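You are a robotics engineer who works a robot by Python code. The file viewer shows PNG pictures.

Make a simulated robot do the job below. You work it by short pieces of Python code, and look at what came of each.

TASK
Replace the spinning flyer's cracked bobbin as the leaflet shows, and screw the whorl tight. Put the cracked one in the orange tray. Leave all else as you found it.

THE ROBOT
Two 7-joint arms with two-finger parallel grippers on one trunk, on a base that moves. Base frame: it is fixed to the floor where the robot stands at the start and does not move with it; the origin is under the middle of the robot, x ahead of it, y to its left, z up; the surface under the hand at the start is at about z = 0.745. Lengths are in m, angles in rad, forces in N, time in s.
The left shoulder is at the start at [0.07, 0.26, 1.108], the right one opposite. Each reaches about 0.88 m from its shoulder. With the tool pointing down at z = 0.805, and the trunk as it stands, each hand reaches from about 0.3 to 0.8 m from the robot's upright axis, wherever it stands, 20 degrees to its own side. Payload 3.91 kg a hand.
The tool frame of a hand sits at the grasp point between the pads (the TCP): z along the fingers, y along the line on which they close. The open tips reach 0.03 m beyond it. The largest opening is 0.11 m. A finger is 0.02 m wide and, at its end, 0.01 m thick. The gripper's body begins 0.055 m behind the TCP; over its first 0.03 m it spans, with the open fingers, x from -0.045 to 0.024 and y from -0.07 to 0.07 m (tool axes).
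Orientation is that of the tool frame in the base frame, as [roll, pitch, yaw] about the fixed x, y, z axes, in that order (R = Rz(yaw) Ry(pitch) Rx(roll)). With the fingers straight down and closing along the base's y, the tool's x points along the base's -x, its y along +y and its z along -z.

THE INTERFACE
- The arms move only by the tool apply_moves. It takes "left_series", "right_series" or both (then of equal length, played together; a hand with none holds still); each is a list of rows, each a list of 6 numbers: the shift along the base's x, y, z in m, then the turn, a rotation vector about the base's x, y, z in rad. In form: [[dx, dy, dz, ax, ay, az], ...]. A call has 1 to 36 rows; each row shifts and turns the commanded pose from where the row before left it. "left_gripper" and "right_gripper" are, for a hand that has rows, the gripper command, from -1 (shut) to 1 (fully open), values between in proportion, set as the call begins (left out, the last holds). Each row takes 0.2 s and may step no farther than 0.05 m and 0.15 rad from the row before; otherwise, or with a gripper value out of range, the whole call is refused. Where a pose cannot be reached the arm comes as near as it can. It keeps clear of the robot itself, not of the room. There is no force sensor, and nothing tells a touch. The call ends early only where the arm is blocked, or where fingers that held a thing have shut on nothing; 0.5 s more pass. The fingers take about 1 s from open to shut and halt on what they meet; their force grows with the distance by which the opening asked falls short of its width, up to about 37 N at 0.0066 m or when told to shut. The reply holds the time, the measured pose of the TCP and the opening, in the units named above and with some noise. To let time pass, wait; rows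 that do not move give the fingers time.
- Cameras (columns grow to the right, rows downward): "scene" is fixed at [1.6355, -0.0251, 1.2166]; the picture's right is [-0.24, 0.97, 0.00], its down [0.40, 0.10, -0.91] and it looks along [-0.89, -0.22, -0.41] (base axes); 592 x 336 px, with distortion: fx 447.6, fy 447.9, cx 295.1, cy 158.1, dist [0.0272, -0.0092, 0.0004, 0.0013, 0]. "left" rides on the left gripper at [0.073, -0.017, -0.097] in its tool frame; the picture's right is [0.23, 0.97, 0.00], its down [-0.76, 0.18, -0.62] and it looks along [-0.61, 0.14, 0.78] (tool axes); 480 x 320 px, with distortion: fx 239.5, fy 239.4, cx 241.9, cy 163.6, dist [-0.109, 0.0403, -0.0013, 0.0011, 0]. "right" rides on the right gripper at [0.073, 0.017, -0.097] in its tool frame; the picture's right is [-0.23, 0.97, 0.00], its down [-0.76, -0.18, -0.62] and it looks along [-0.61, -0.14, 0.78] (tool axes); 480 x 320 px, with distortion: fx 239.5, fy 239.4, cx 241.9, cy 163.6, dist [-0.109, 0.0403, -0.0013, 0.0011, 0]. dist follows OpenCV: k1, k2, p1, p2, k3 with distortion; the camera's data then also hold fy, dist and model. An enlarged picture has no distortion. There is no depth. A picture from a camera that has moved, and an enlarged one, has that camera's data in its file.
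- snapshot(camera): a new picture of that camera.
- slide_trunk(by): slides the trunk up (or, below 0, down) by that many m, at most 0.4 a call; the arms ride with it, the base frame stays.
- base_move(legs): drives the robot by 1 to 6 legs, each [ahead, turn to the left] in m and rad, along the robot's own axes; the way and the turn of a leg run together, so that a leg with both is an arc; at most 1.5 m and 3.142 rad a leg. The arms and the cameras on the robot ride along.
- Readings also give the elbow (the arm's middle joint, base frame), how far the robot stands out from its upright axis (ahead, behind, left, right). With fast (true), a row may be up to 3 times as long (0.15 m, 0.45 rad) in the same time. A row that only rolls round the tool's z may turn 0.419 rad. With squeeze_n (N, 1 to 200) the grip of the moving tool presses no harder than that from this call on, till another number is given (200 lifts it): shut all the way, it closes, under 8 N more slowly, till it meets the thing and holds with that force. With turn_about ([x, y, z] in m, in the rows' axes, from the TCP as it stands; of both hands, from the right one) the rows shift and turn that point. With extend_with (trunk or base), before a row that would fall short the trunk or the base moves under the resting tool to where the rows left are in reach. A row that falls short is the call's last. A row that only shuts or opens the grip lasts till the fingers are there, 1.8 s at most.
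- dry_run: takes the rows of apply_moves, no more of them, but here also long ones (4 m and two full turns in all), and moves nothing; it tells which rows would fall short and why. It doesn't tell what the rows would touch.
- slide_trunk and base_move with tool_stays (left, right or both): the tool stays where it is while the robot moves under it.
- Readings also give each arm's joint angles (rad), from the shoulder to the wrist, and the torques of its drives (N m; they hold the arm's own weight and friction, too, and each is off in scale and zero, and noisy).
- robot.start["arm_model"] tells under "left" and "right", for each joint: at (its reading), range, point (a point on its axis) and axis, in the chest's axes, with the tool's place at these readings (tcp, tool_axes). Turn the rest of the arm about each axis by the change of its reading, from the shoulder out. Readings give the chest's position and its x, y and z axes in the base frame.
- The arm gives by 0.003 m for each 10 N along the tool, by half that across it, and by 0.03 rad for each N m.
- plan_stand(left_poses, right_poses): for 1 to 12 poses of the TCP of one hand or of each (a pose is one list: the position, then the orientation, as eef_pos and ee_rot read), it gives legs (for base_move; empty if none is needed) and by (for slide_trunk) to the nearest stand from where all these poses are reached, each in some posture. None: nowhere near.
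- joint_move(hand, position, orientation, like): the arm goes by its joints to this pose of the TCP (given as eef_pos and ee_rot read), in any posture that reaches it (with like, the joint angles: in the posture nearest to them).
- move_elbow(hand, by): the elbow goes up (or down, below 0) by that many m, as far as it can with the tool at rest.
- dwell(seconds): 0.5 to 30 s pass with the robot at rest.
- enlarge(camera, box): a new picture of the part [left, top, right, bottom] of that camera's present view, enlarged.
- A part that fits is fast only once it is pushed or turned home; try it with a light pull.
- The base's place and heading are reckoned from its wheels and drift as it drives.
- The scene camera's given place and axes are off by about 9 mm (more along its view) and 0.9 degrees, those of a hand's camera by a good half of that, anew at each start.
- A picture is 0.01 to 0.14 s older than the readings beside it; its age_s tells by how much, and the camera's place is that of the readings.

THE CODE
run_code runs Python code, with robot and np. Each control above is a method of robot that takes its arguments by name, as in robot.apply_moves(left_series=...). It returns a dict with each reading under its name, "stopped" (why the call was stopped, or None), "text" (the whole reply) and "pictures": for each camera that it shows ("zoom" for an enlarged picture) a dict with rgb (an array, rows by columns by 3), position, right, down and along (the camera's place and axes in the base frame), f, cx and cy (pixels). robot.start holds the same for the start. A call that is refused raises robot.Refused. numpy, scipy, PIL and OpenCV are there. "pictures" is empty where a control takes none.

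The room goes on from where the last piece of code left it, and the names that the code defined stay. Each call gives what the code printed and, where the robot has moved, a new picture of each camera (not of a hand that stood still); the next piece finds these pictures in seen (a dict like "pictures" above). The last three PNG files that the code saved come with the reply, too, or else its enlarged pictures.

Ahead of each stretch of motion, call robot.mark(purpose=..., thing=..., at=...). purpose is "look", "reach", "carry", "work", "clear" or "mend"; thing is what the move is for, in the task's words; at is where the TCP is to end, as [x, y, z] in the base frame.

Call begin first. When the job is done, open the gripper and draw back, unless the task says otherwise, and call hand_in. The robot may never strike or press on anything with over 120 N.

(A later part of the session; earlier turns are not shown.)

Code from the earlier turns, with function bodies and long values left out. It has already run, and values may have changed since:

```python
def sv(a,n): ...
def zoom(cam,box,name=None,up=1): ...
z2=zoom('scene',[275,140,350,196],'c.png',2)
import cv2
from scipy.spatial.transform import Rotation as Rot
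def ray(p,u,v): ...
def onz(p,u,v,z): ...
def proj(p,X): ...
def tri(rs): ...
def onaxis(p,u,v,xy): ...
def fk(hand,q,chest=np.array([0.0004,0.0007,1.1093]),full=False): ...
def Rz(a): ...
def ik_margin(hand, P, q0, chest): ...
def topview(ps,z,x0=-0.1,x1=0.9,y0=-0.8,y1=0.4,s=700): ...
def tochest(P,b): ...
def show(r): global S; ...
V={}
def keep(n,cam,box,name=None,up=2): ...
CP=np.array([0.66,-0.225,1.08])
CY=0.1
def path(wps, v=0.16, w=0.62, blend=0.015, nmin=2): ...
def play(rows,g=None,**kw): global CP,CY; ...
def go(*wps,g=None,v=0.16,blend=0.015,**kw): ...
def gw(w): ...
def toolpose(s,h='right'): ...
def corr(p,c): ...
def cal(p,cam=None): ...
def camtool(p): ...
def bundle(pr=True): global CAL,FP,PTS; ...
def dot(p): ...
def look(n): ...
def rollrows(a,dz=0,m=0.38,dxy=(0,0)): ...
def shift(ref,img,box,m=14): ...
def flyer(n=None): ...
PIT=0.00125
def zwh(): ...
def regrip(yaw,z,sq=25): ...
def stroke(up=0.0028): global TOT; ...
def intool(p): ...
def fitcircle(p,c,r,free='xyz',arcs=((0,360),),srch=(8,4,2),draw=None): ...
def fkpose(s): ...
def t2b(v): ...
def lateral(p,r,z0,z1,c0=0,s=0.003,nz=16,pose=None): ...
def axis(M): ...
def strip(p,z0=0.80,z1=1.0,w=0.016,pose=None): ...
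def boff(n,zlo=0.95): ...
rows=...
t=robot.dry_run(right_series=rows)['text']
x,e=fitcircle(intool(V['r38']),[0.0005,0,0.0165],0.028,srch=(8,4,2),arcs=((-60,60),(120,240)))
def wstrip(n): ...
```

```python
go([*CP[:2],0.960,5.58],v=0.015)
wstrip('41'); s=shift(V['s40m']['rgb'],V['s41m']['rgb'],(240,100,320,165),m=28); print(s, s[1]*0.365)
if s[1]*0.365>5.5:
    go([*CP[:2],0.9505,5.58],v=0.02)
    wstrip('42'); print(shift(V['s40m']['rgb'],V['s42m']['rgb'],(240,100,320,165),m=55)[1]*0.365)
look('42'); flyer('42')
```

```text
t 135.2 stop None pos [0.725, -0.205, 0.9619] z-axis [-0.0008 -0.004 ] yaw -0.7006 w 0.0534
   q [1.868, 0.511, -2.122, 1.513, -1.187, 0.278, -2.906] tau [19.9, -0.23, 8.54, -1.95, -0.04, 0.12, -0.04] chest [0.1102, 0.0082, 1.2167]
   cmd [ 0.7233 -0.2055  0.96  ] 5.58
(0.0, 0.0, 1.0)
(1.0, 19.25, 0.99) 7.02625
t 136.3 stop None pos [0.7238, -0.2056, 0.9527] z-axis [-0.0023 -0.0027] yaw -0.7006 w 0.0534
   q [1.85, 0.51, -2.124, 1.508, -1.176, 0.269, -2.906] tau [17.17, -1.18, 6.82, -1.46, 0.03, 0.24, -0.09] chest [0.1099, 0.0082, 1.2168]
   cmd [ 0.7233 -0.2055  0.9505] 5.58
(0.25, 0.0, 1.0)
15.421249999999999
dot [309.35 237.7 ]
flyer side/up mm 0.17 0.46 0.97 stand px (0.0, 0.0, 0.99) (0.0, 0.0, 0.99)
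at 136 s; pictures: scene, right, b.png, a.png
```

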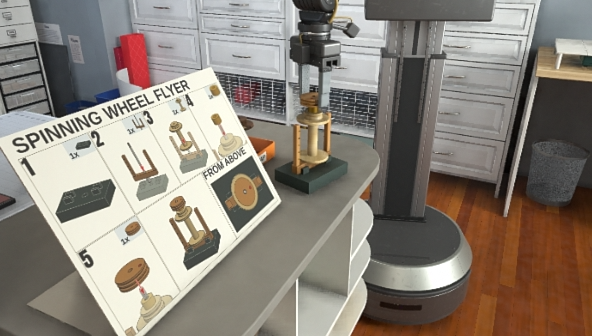

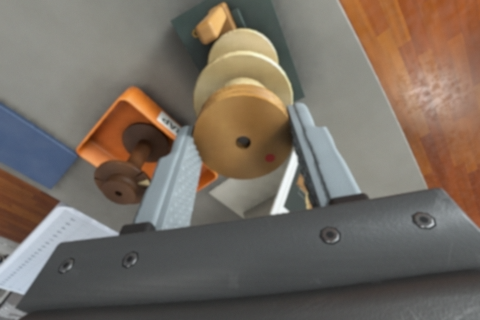

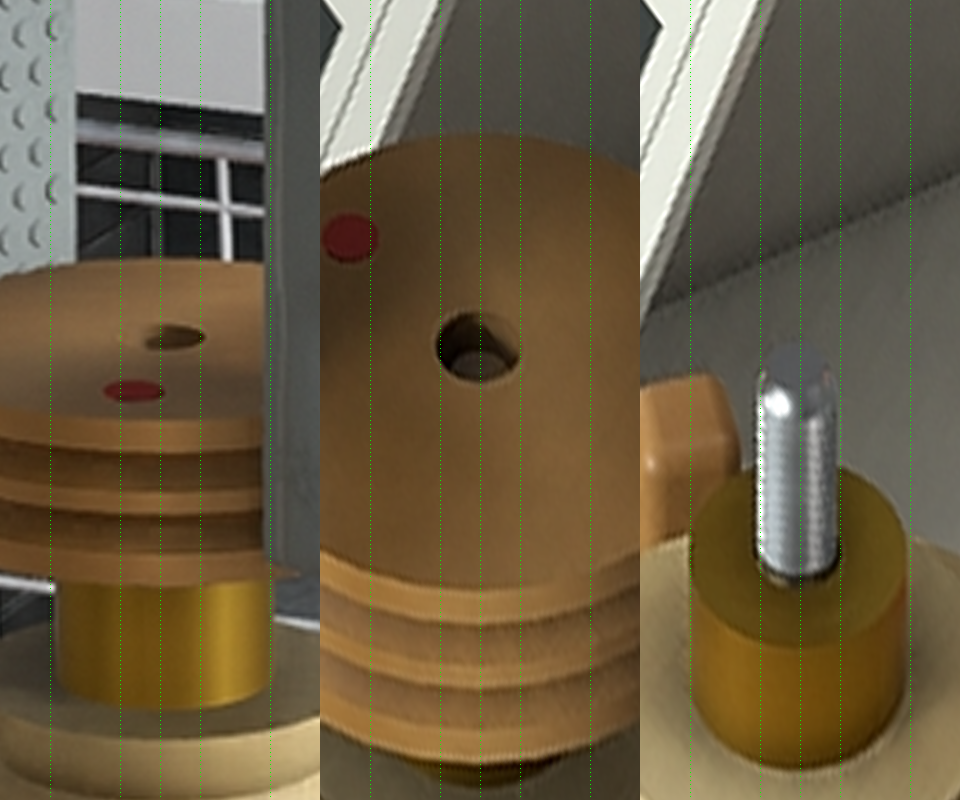

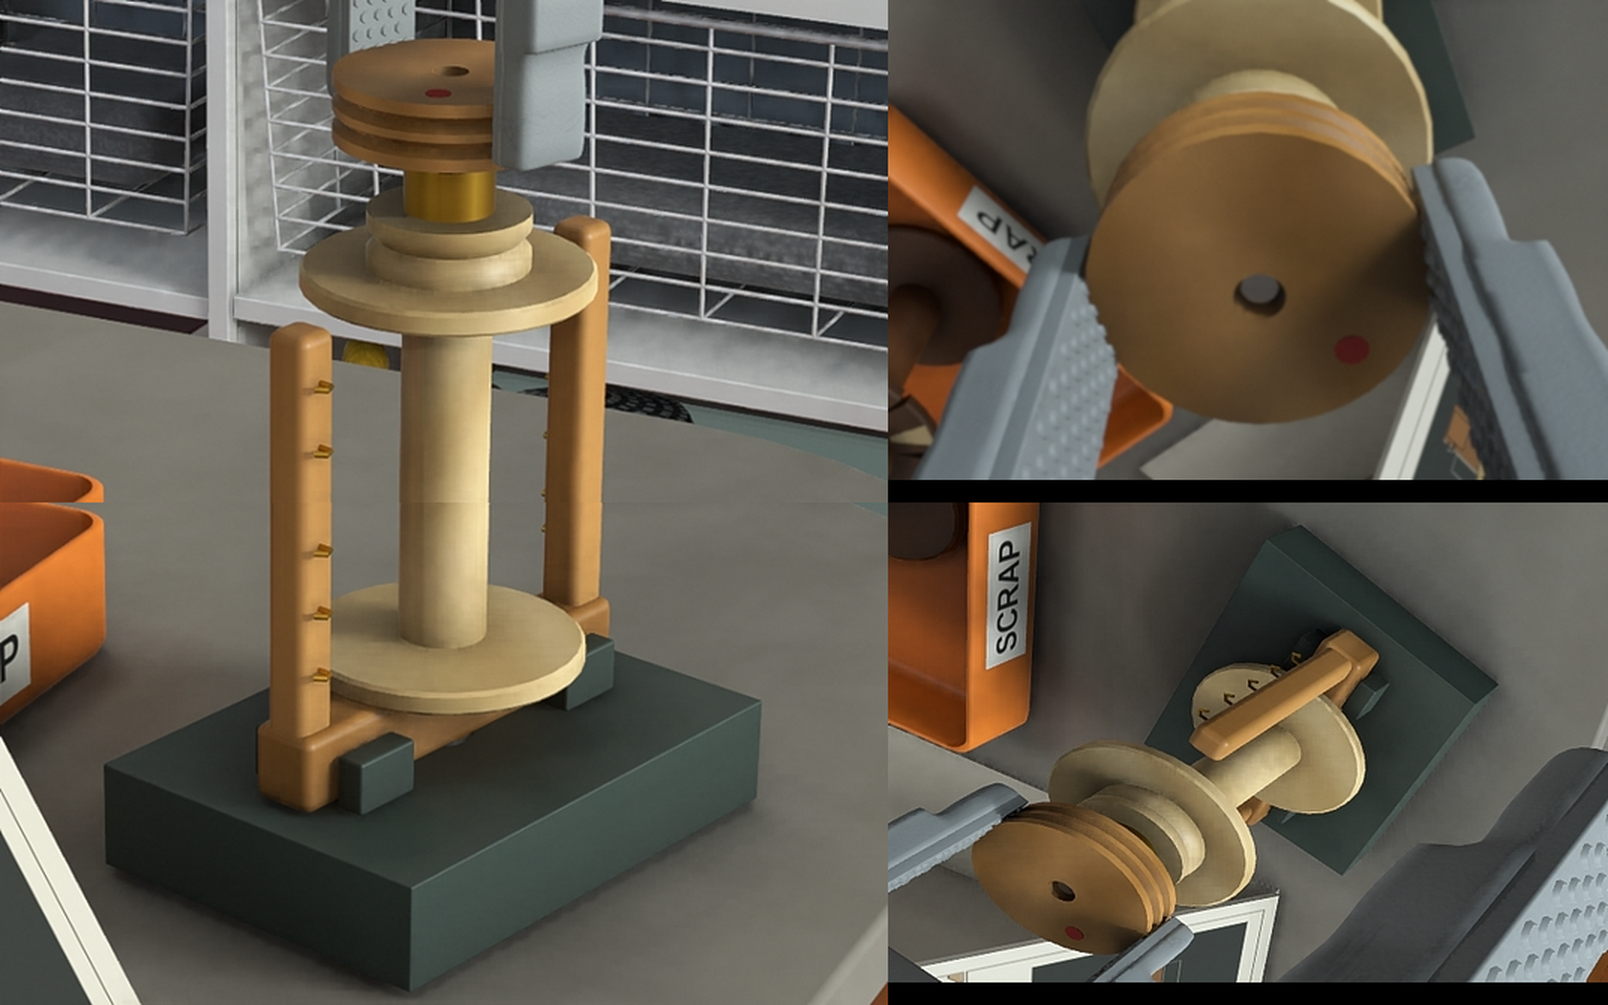

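```python
robot.mark(purpose="work",thing="whorl",at=[0.7246,-0.2056,0.9495])
play(rollrows(-0.2-CY,-0.001,m=0.38,dxy=(0.0013,-0.0001))); BACK=5.78
look('43'); flyer('43'); wstrip('43')
```

```text
t 140.2 stop None pos [0.7253, -0.2057, 0.9518] z-axis [-0.0017 -0.0033] yaw -0.1996 w 0.0536
   q [1.758, 0.545, -1.943, 1.471, -1.314, 0.187, 2.815] tau [17.17, 0.76, 7.55, -1.26, -0.22, -0.12, -0.05] chest [0.1093, 0.0077, 1.2196]
   cmd [ 0.7246 -0.2056  0.9495] -0.2
dot [309.2118 232.7604]
flyer side/up mm -0.09 0.18 0.98 stand px (0.0, 0.0, 0.99) (0.0, 0.0, 0.99)
(0.0, 0.0, 1.0)
at 140 s; pictures: scene, right, a.png, b.png
```

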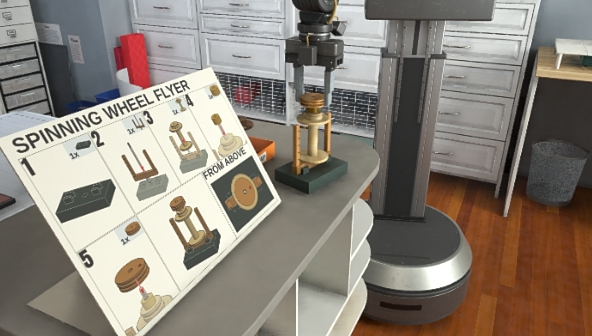

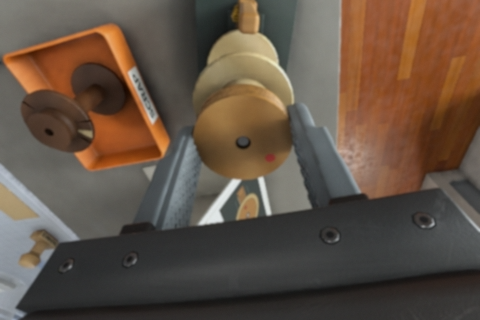

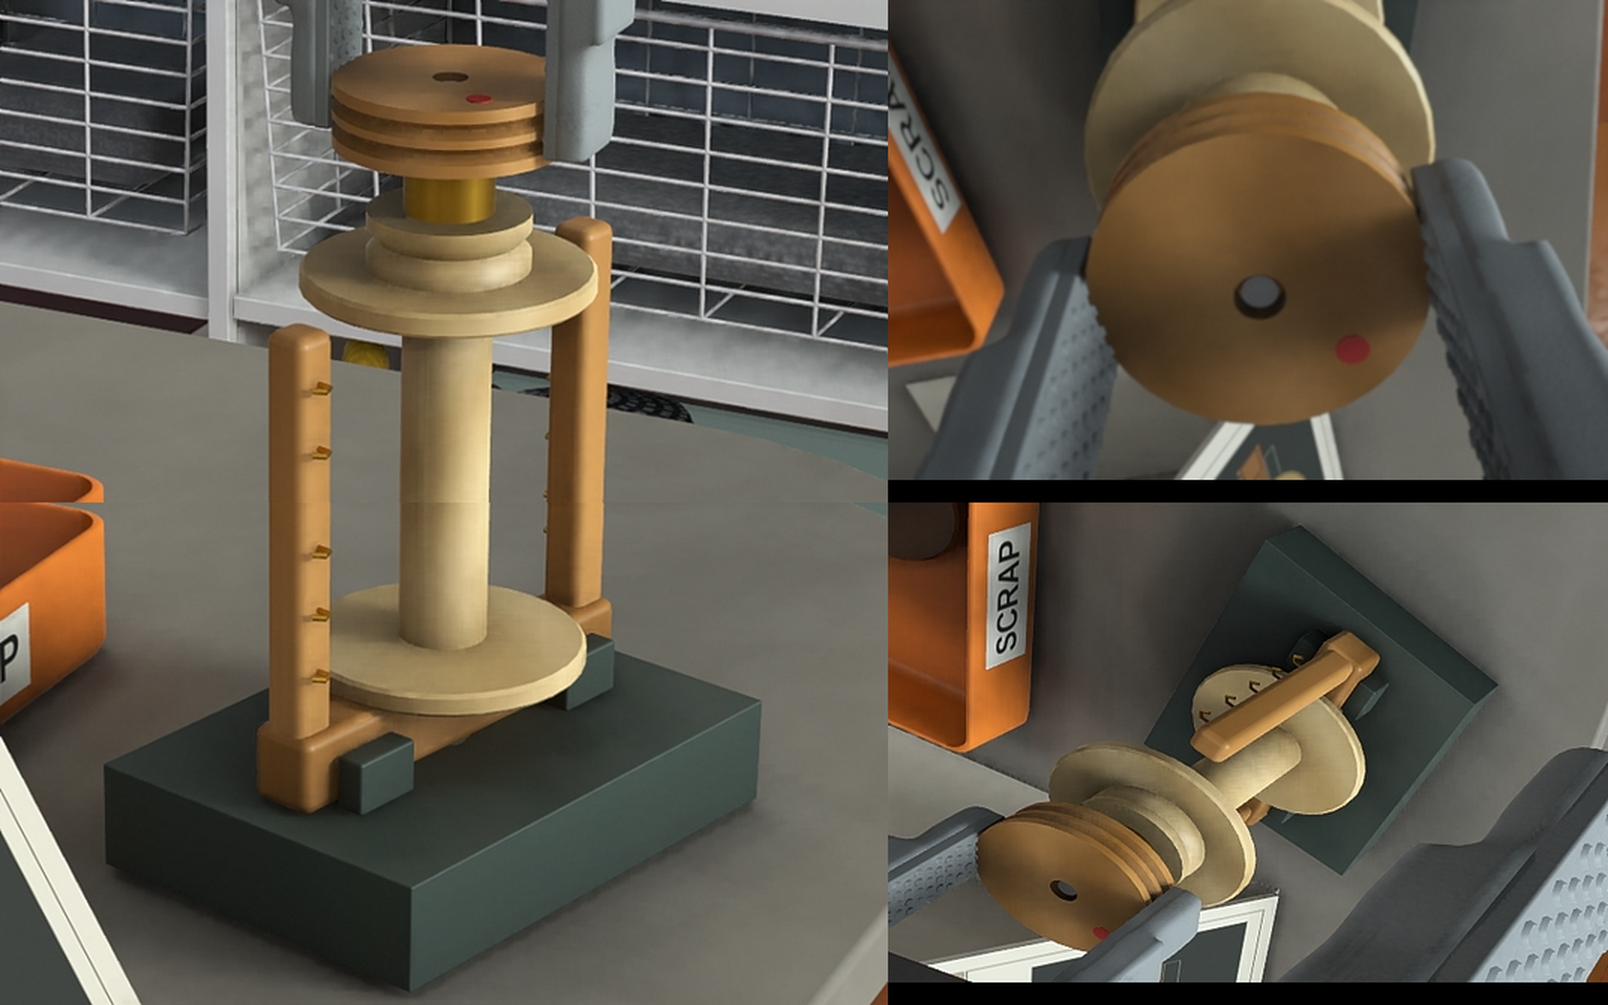

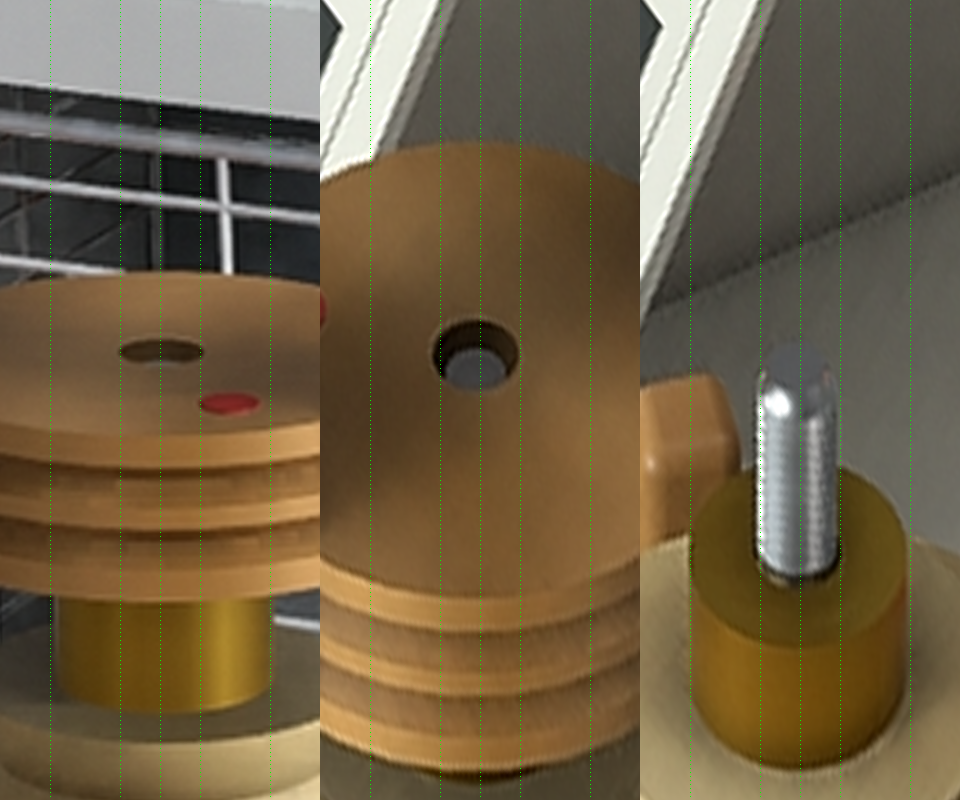

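```python
def rewind(yaw,z,sq=25):
    robot.mark(purpose="reach",thing="whorl",at=[*CP[:2],z])
    play([[0]*6],g=gw(0.068))
    play(rollrows(yaw-CY,z-CP[2],m=0.41))
    play([[0]*6],g=-1,squeeze_n=sq)
def screw(a,m=0.41,extra=0.0003):
    global BACK
    dz=-a/2/np.pi*PIT-extra
    robot.mark(purpose="work",thing="whorl",at=[*CP[:2],CP[2]+dz])
    play(rollrows(-a,dz,m=m)); BACK+=a
def zb_(): return 0.9515-BACK/2/np.pi*PIT
for i in range(2):
    rewind(5.6,zb_()); screw(5.8); flyer()
look('44'); wstrip('44'); print(BACK/2/np.pi)
```

```text
t 141.1 stop None pos [0.7238, -0.2061, 0.9496] z-axis [-0.0017 -0.0033] yaw -0.2016 w 0.0674
   q [1.752, 0.545, -1.943, 1.471, -1.312, 0.183, 2.817] tau [20.85, 0.03, 8.45, -1.82, -0.1, 0.1, -0.14] chest [0.1098, 0.0073, 1.2195]
   cmd [ 0.7246 -0.2056  0.9495] -0.2
t 144.7 stop None pos [0.7251, -0.2064, 0.9511] z-axis [0.003  0.0022] yaw -0.6756 w 0.0674
   q [1.922, 0.473, -2.29, 1.538, -1.025, 0.325, -2.869] tau [19.89, -1.34, 7.49, -3.11, 0.02, -0.06, -0.1] chest [0.1095, 0.0067, 1.2184]
   cmd [ 0.7246 -0.2056  0.9504] 5.6
t 145.7 stop None pos [0.7248, -0.2051, 0.9517] z-axis [0.0024 0.0014] yaw -0.6826 w 0.0542
   q [1.92, 0.471, -2.288, 1.536, -1.025, 0.325, -2.864] tau [20.12, -0.64, 7.08, -2.79, 0.02, -0.03, -0.15] chest [0.1093, 0.0068, 1.2184]
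   cmd [ 0.7246 -0.2056  0.9504] 5.6
t 149.3 stop None pos [0.7244, -0.2059, 0.9484] z-axis [-0.0016  0.002 ] yaw -0.1986 w 0.0537
   q [1.763, 0.545, -1.96, 1.477, -1.295, 0.19, 2.817] tau [19.92, -0.98, 8.2, -1.5, -0.18, 0.12, -0.03] chest [0.1094, 0.0069, 1.2187]
   cmd [ 0.7246 -0.2056  0.9489] -0.2
flyer side/up mm -0.26 0.27 0.98 stand px (0.0, 0.0, 0.99) (0.0, 0.0, 0.99)
t 150.1 stop None pos [0.7242, -0.2064, 0.949] z-axis [-0.0016  0.002 ] yaw -0.1986 w 0.0675
   q [1.763, 0.545, -1.96, 1.48, -1.295, 0.188, 2.819] tau [20.26, -0.49, 8.59, -1.99, -0.09, 0.04, -0.18] chest [0.1094, 0.0068, 1.2187]
   cmd [ 0.7246 -0.2056  0.9489] -0.2
t 153.7 stop None pos [0.725, -0.2059, 0.9494] z-axis [0.004  0.0001] yaw -0.6766 w 0.0675
   q [1.909, 0.476, -2.267, 1.529, -1.044, 0.316, -2.882] tau [20.32, -1.39, 7.68, -2.54, -0.14, 0.09, -0.07] chest [0.1095, 0.0067, 1.2184]
   cmd [ 0.7246 -0.2056  0.9492] 5.6
t 154.8 stop None pos [0.7252, -0.2059, 0.9491] z-axis [ 0.0004 -0.0011] yaw -0.6816 w 0.0541
   q [1.908, 0.475, -2.267, 1.527, -1.045, 0.318, -2.878] tau [19.75, -0.72, 7.77, -2.99, -0.06, -0.01, -0.06] chest [0.1093, 0.0068, 1.2184]
   cmd [ 0.7246 -0.2056  0.9492] 5.6
t 158.4 stop None pos [0.7249, -0.205, 0.949] z-axis [ 0.0026 -0.0022] yaw -0.2016 w 0.0536
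   q [1.772, 0.538, -1.981, 1.48, -1.283, 0.197, 2.829] tau [18.96, -0.74, 8.49, -1.46, -0.03, 0.22, -0.1] chest [0.1095, 0.0068, 1.218]
   cmd [ 0.7246 -0.2056  0.9477] -0.2
flyer side/up mm 0.17 0.73 0.96 stand px (0.0, 0.0, 0.99) (0.0, 0.0, 0.99)
dot [318.6278 166.0744]
(0.0, 0.0, 1.0)
2.766112910937141
at 158 s; pictures: scene, a.png, b.png
```

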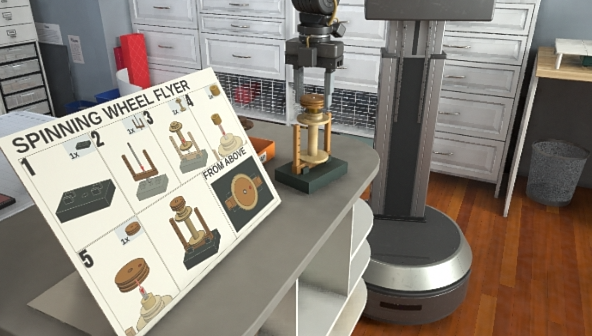

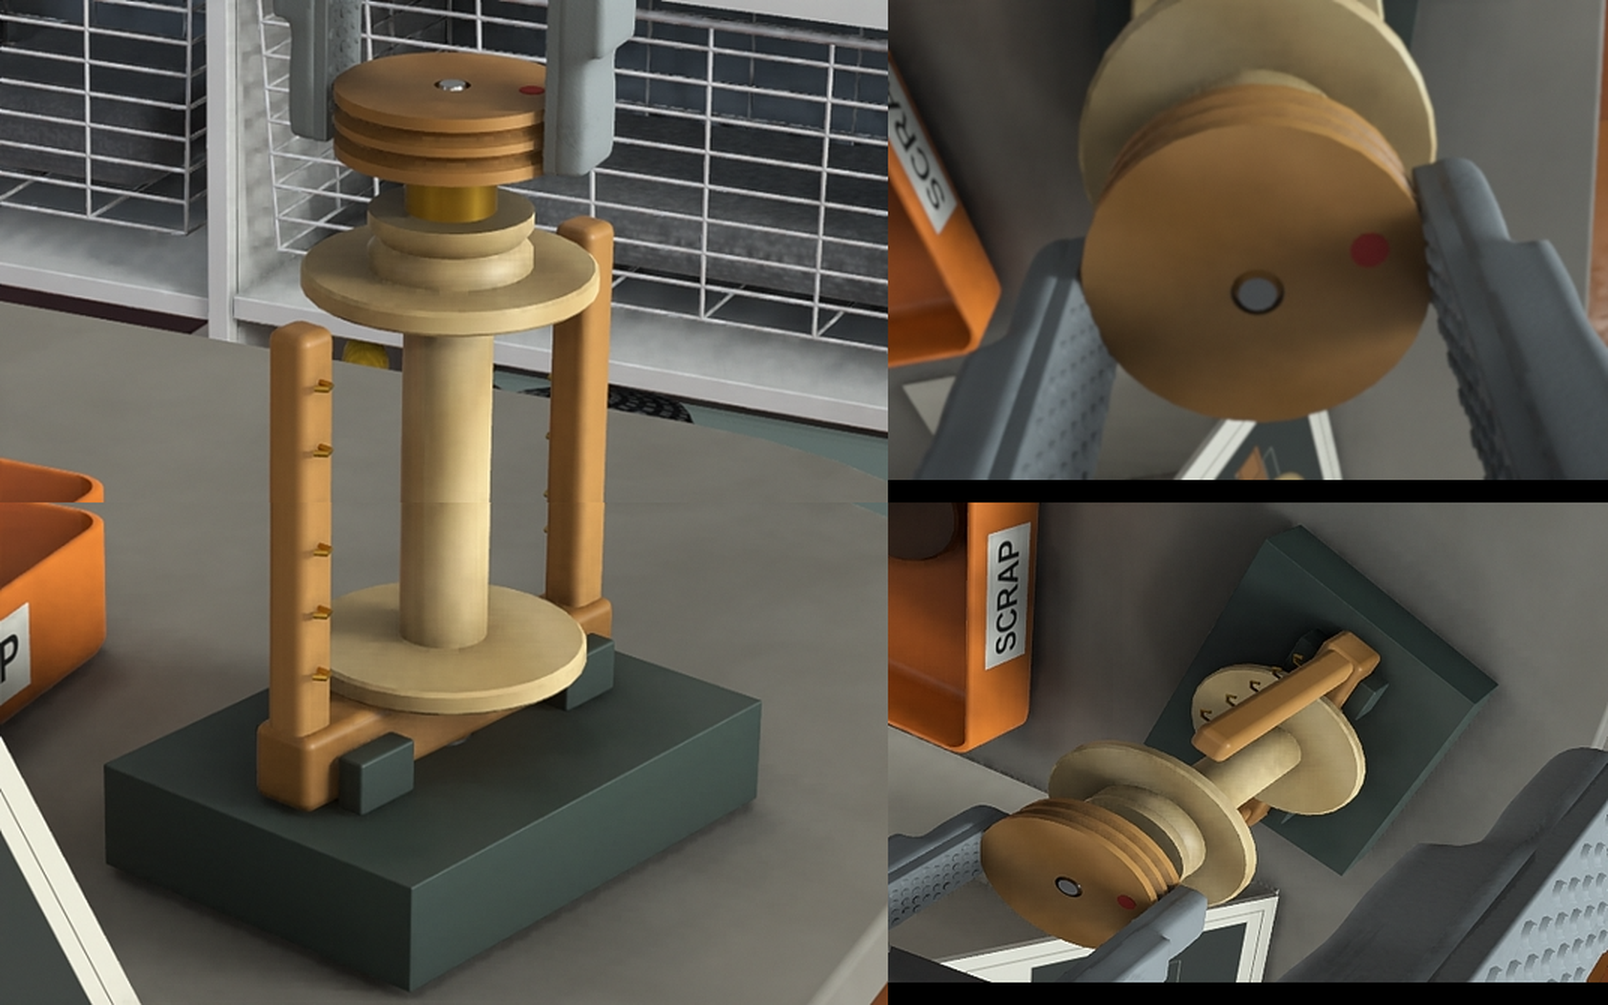

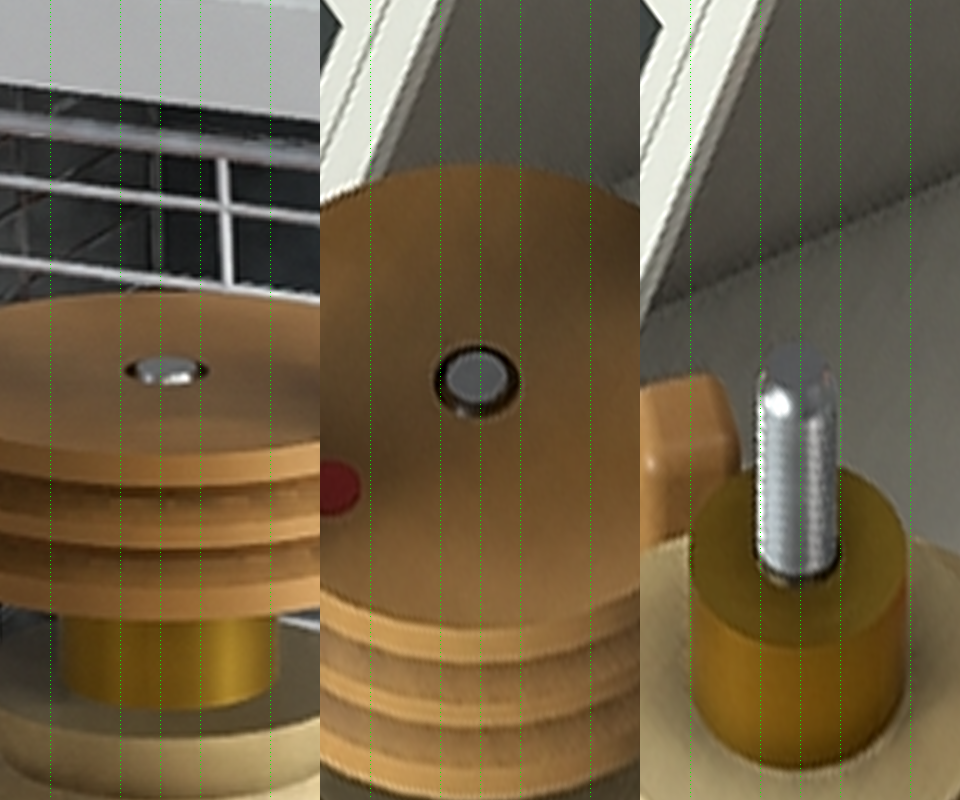

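```python
rewind(5.2,zb_()-0.0005); screw(5.4,extra=0.0006); flyer()
if abs(S['right_joint torques'][6]+0.1)<0.15:
    rewind(3.8,zb_()-0.001); keep('r45a','right',[140,60,340,195]); screw(1.5,m=0.3,extra=0.0006)
look('45'); flyer('45'); wstrip('45'); print(BACK/2/np.pi, dot(V['r45a']))
```

```text
t 159.0 stop None pos [0.7249, -0.2048, 0.9488] z-axis [ 0.0024 -0.0031] yaw -0.1996 w 0.068
   q [1.772, 0.536, -1.981, 1.478, -1.283, 0.197, 2.827] tau [19.94, 0.16, 8.5, -1.58, -0.09, 0.0, -0.14] chest [0.1094, 0.0069, 1.218]
   cmd [ 0.7246 -0.2056  0.9477] -0.2
t 162.5 stop None pos [0.7249, -0.2061, 0.9487] z-axis [ 0.0019 -0.0024] yaw -1.0826 w 0.068
   q [1.894, 0.482, -2.241, 1.524, -1.068, 0.307, -2.485] tau [20.71, -0.53, 7.67, -2.61, -0.12, 0.0, -0.1] chest [0.1095, 0.0068, 1.2183]
   cmd [ 0.7246 -0.2056  0.9475] 5.2
t 164.3 stop None pos [0.7249, -0.2063, 0.9482] z-axis [ 0.0005 -0.0043] yaw -1.0806 w 0.0548
   q [1.894, 0.482, -2.241, 1.524, -1.07, 0.305, -2.487] tau [20.5, -1.45, 8.36, -2.9, 0.15, 0.08, -0.07] chest [0.1097, 0.0067, 1.2183]
   cmd [ 0.7246 -0.2056  0.9475] 5.2
t 167.8 stop None pos [0.7249, -0.2066, 0.9459] z-axis [0.0023 0.0012] yaw -0.1996 w 0.0548
   q [1.763, 0.541, -1.969, 1.48, -1.288, 0.188, 2.824] tau [20.43, 0.67, 8.74, -1.97, -0.32, 0.02, -0.07] chest [0.1098, 0.0067, 1.2182]
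   cmd [ 0.7246 -0.2056  0.9459] -0.2
flyer side/up mm -0.09 0.55 0.97 stand px (0.0, 0.0, 0.99) (0.0, 0.0, 0.99)
t 168.5 stop None pos [0.7248, -0.2055, 0.9464] z-axis [0.0023 0.0012] yaw -0.1996 w 0.068
   q [1.763, 0.539, -1.969, 1.477, -1.288, 0.188, 2.824] tau [20.6, -0.81, 8.27, -2.0, -0.07, 0.02, -0.13] chest [0.1096, 0.0068, 1.2182]
   cmd [ 0.7246 -0.2056  0.9459] -0.2
t 171.6 stop None pos [0.7253, -0.2053, 0.947] z-axis [-0.0019 -0.0008] yaw -2.4796 w 0.068
   q [1.878, 0.49, -2.208, 1.517, -1.096, 0.295, -1.101] tau [19.73, -0.64, 8.0, -2.34, -0.07, -0.05, -0.05] chest [0.1096, 0.0066, 1.2185]
   cmd [ 0.7246 -0.2056  0.946 ] 3.8
t 172.6 stop None pos [0.7257, -0.2055, 0.9469] z-axis [-0.0019 -0.0008] yaw -2.4796 w 0.0534
   q [1.876, 0.49, -2.208, 1.513, -1.096, 0.298, -1.105] tau [21.11, -1.03, 8.08, -2.98, -0.14, 0.03, -0.16] chest [0.1096, 0.0067, 1.2185]
   cmd [ 0.7246 -0.2056  0.946 ] 3.8
t 174.9 stop None pos [0.7256, -0.2056, 0.9465] z-axis [0.0005 0.0018] yaw 2.2996 w 0.0534
   q [1.798, 0.531, -2.04, 1.487, -1.232, 0.223, 0.34] tau [18.63, -1.03, 7.8, -2.16, 0.02, -0.26, -0.18] chest [0.1093, 0.0069, 1.2184]
   cmd [ 0.7246 -0.2056  0.9451] 2.3
dot None
flyer side/up mm -0.52 0.09 0.98 stand px (0.0, 0.0, 0.99) (0.0, 0.0, 0.99)
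(0.0, -0.25, 1.0)
3.864282018271219 [180.3488 226.2674]
at 175 s; pictures: scene, right, a.png, b.png
```

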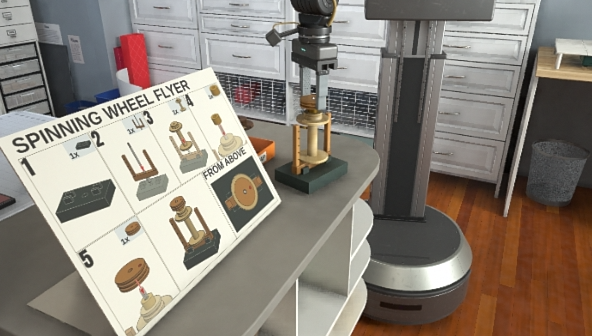

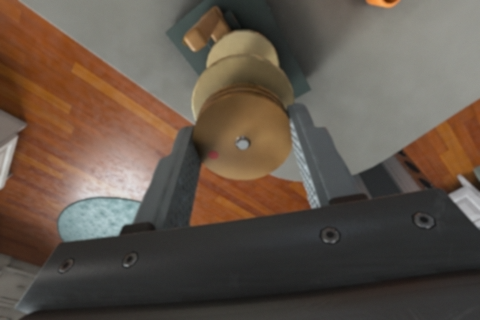

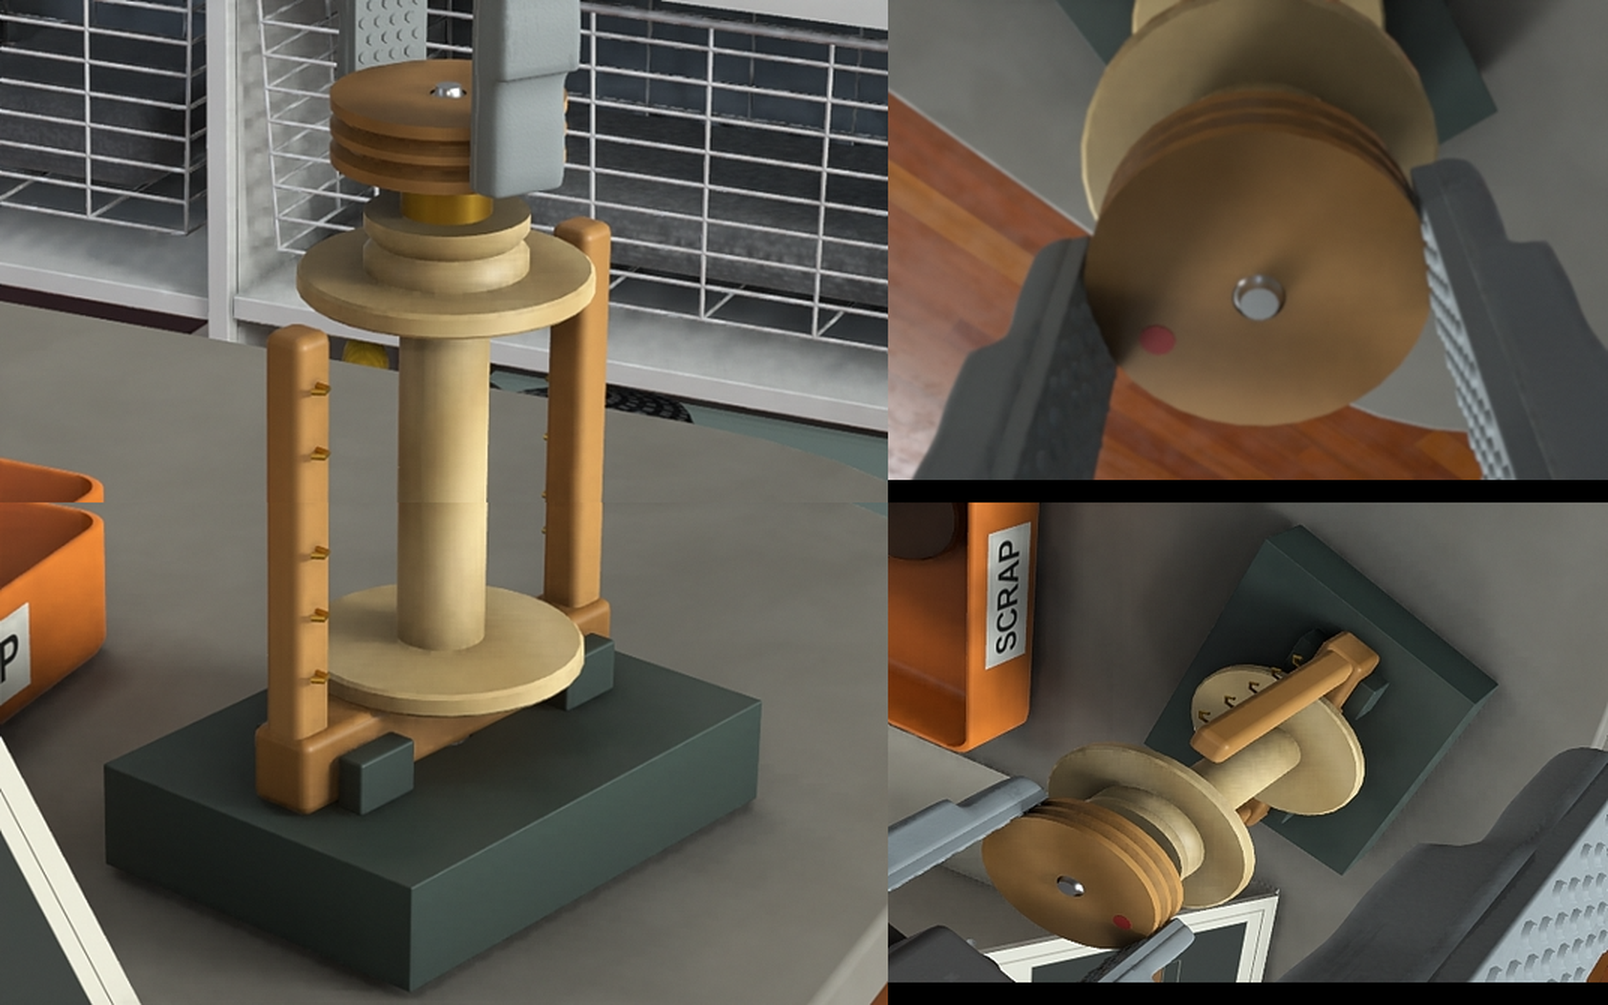

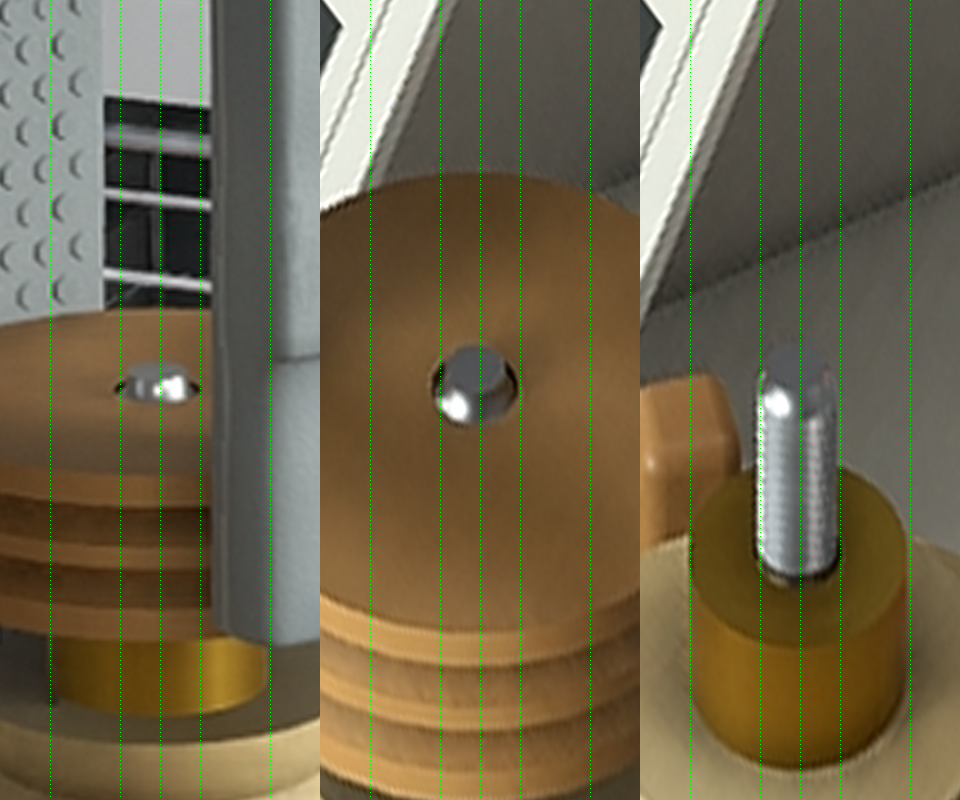

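```python
def state():
    z=zoom('right',[140,60,340,195]); s=shift(V['r45']['rgb'],z['rgb'],(166,213,195,240),m=30)
    R=Rot.from_euler('xyz',S['right_ee_rot']).as_matrix(); lag=(np.arctan2(-R[1,0],-R[0,0])-CY+np.pi)%(2*np.pi)-np.pi
    print('>> turns',round(BACK/2/np.pi,3),'tau7',round(S['right_joint torques'][6]+0.11,2),'lag',round(lag,4),'dot slip',s); flyer()
    return S['right_joint torques'][6]+0.11,lag,s
for a in [0.45,0.25,0.2,0.2,0.2,0.2]:
    screw(a,m=0.15,extra=0); tq,lag,s=state()
    if tq>0.17 or lag>0.008 or np.hypot(*s[:2])>2.5: break
look('46')
```

```text
t 176.3 stop None pos [0.7257, -0.2061, 0.9468] z-axis [0.0015 0.0004] yaw 1.8536 w 0.0534
   q [1.801, 0.529, -2.046, 1.487, -1.23, 0.227, 0.792] tau [19.3, -0.46, 7.09, -0.98, 0.1, -0.02, -0.03] chest [0.1088, 0.0071, 1.217]
   cmd [ 0.7246 -0.2056  0.945 ] 1.85
>> turns 3.936 tau7 0.08 lag 0.0036 dot slip (1.0, 0.5, 0.79)
flyer side/up mm -0.44 0.09 0.98 stand px (0.0, 0.0, 0.99) (0.0, 0.0, 0.99)
t 177.0 stop None pos [0.7257, -0.2059, 0.9468] z-axis [0.0006 0.    ] yaw 1.6066 w 0.0534
   q [1.78, 0.534, -2.002, 1.48, -1.265, 0.204, 1.025] tau [18.09, -0.81, 8.18, -1.9, -0.09, 0.05, 0.1] chest [0.1087, 0.0069, 1.2171]
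   cmd [ 0.7246 -0.2056  0.9449] 1.6
>> turns 3.976 tau7 0.21 lag 0.0066 dot slip (0.5, 0.5, 0.82)
flyer side/up mm -0.35 -0.0 0.98 stand px (0.0, 0.0, 0.99) (0.0, 0.0, 0.99)
dot None
at 177 s; pictures: scene, right, a.png
```

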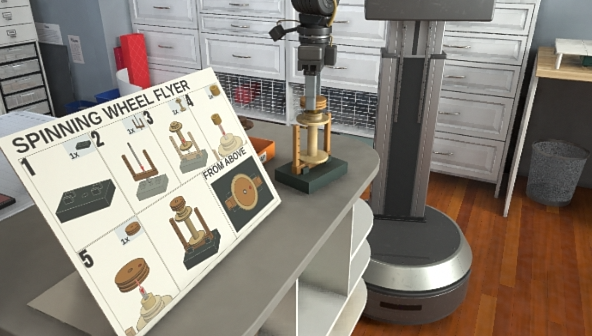

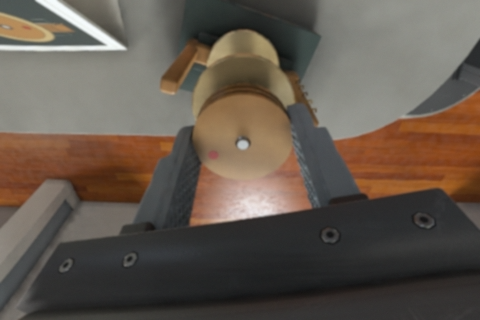

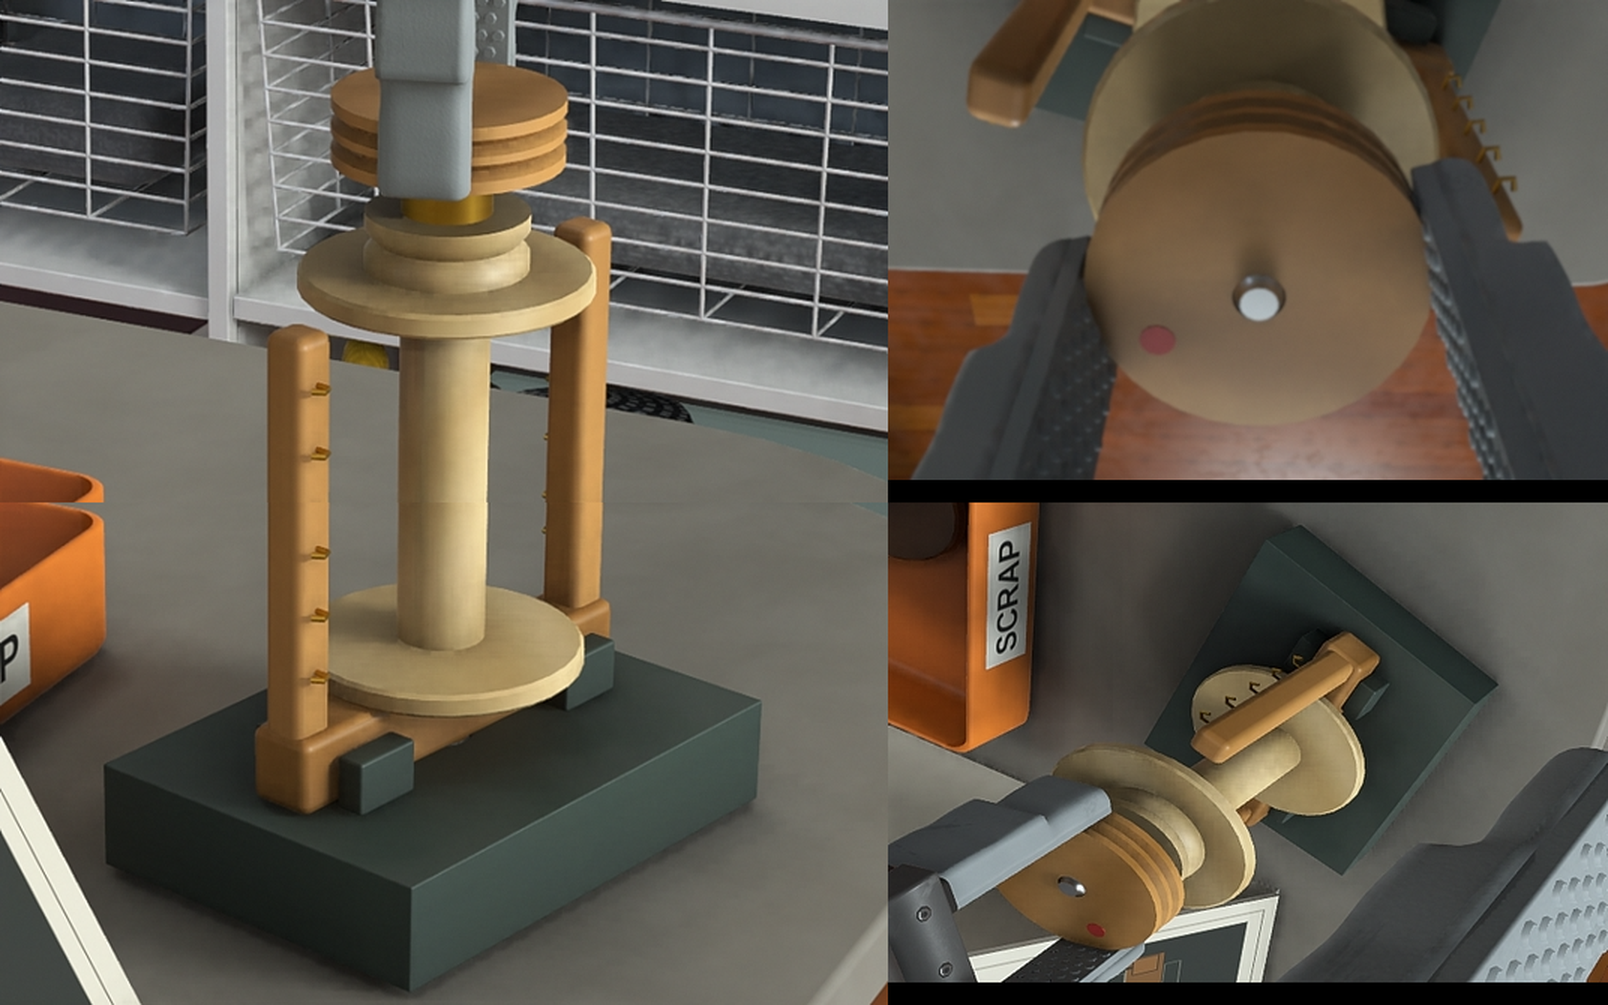

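```python
for a in [0.12,0.08,0.07,0.07,0.07]:
    screw(a,m=0.1,extra=0); tq,lag,s=state()
    b=zoom('scene',[275,140,350,196])['rgb']; t=shift(z2['rgb'],b,(245,235,305,315))
    if tq>0.55 or lag>0.02 or np.hypot(*s[:2])>2.5 or np.hypot(*t[:2])>1: break
print(t); look('47')
```

```text
t 177.7 stop None pos [0.7256, -0.2058, 0.9467] z-axis [ 0.0044 -0.0024] yaw 1.4846 w 0.0534
   q [1.78, 0.534, -2.007, 1.482, -1.26, 0.204, 1.148] tau [17.76, 0.2, 7.67, -1.56, -0.16, -0.05, 0.12] chest [0.1095, 0.0069, 1.219]
   cmd [ 0.7246 -0.2056  0.9449] 1.48
>> turns 3.995 tau7 0.23 lag 0.0046 dot slip (30.0, 0.5, 0.83)
flyer side/up mm -0.44 0.09 0.98 stand px (0.0, 0.0, 0.99) (0.0, 0.0, 0.99)
(0.0, 0.0, 0.99)
dot None
at 178 s; pictures: scene, right, a.png
```

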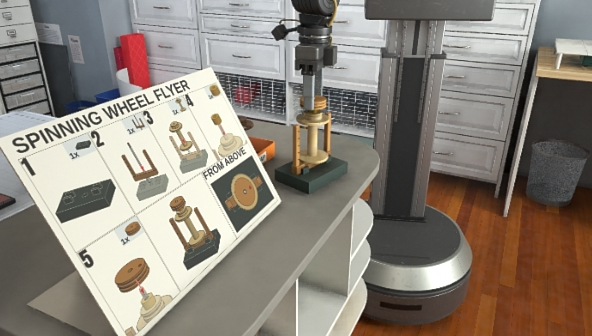

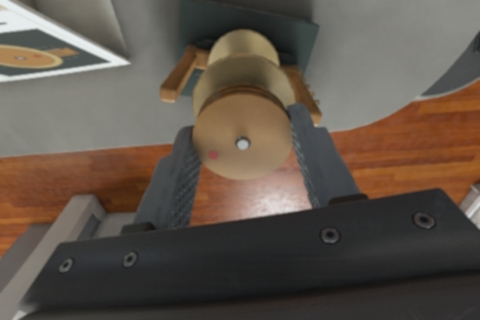

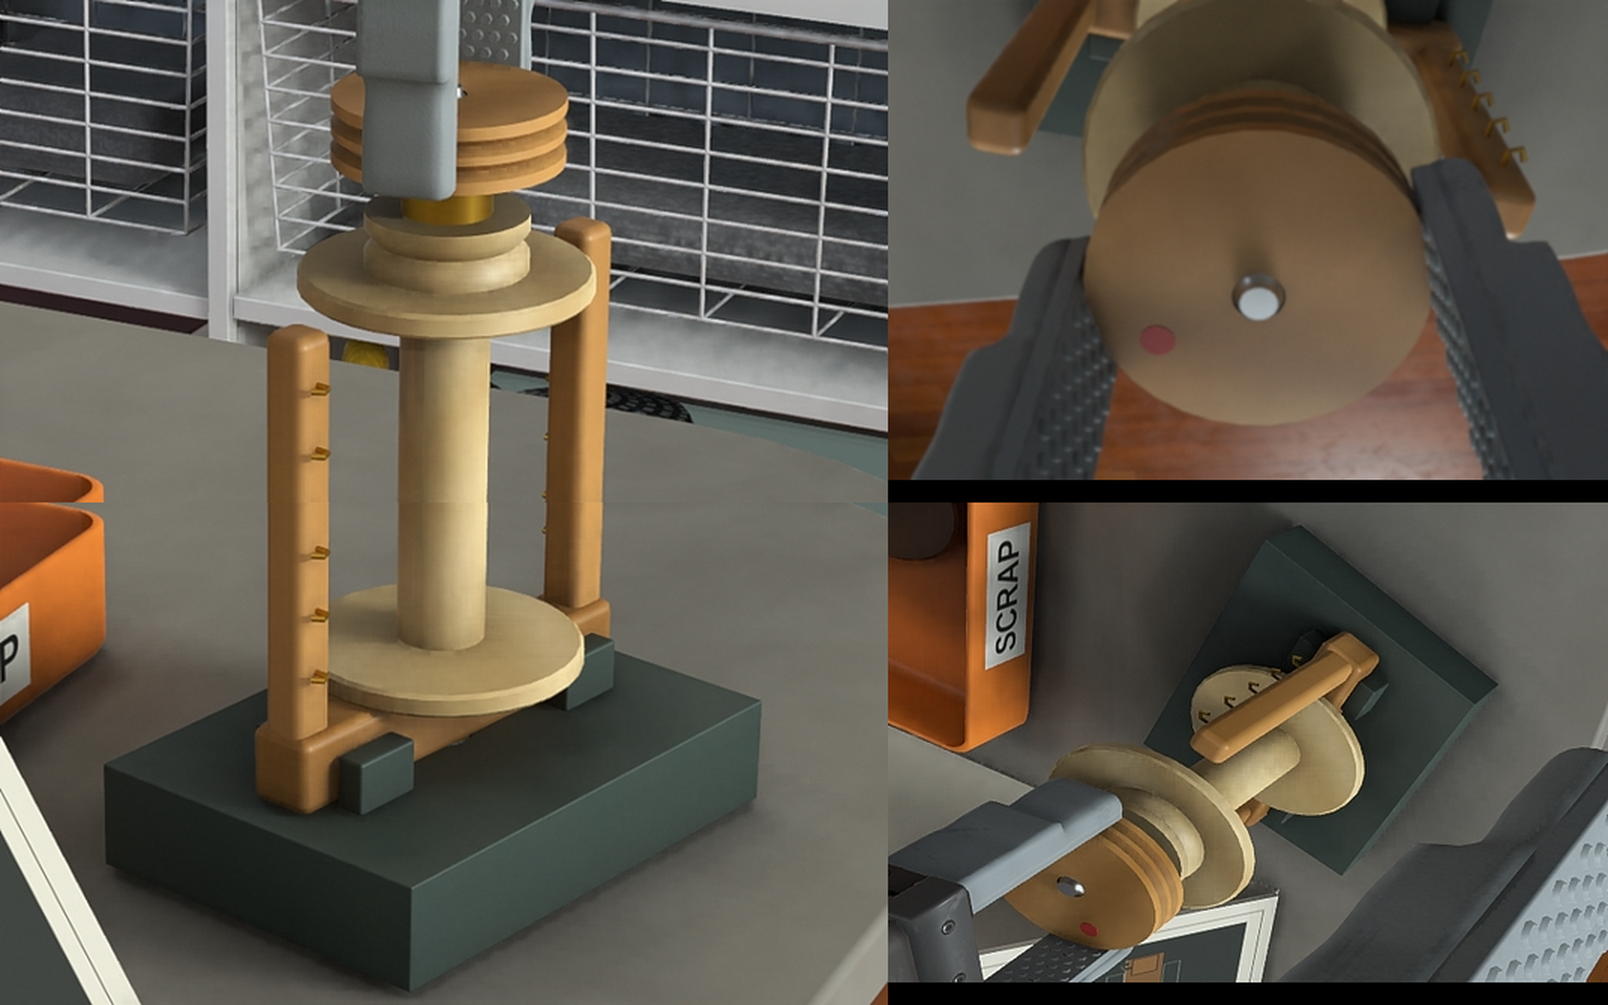

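```python
def dot2(z):
    a=cv2.GaussianBlur(z['rgb'].astype(np.float32),(0,0),1)[190:265,150:225]; s=(a[...,0]+a[...,2]-2*a[...,1])/a.sum(2); m=s>(s.max()+np.median(s))/2
    y,x=np.nonzero(m); return np.array([x.mean()+150,y.mean()+190])
D0=dot2(V['r45']); print(D0,dot2(V['r46']),dot2(V['r47']))
def state():
    s=dot2(zoom('right',[140,60,340,195]))-D0
    R=Rot.from_euler('xyz',S['right_ee_rot']).as_matrix(); lag=(np.arctan2(-R[1,0],-R[0,0])-CY+np.pi)%(2*np.pi)-np.pi
    t=shift(z2['rgb'],zoom('scene',[275,140,350,196])['rgb'],(245,235,305,315))
    print('>> turns',round(BACK/2/np.pi,3),'tau7',round(S['right_joint torques'][6]+0.11,2),'lag',round(lag,4),'dot slip',s,'stand',t)
    return S['right_joint torques'][6]+0.11,lag,s,t
for a in [0.12,0.1,0.1,0.1,0.1]:
    screw(a,m=0.1,extra=0); tq,lag,s,t=state()
    if tq>0.55 or lag>0.02 or np.hypot(*s[:2])>2.5 or np.hypot(*t[:2])>1: break
look('48'); flyer('48')
```

```text
[178.9534 226.1749] [179.0796 226.5221] [179.1734 226.3555]
t 178.4 stop None pos [0.7256, -0.2058, 0.9466] z-axis [ 0.0025 -0.0005] yaw 1.3696 w 0.0534
   q [1.77, 0.538, -1.986, 1.478, -1.276, 0.194, 1.258] tau [18.54, 0.64, 7.56, -2.48, -0.3, -0.24, 0.17] chest [0.1093, 0.0068, 1.219]
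   cmd [ 0.7246 -0.2056  0.9449] 1.36
>> turns 4.014 tau7 0.28 lag 0.0096 dot slip [0.3732 0.2157] stand (0.0, 0.0, 0.99)
t 179.0 stop None pos [0.7254, -0.2056, 0.9465] z-axis [ 0.0041 -0.0023] yaw 1.2816 w 0.0533
   q [1.77, 0.538, -1.986, 1.484, -1.274, 0.192, 1.347] tau [18.58, 0.01, 6.95, -1.31, -0.37, 0.41, 0.58] chest [0.1096, 0.0069, 1.2189]
   cmd [ 0.7246 -0.2056  0.9449] 1.26
>> turns 4.03 tau7 0.69 lag 0.0216 dot slip [1.2285 1.8339] stand (0.0, 0.0, 0.99)
dot None
flyer side/up mm -0.61 0.18 0.98 stand px (0.0, 0.0, 0.99) (0.0, 0.0, 0.99)
at 179 s; pictures: scene, right, a.png
```

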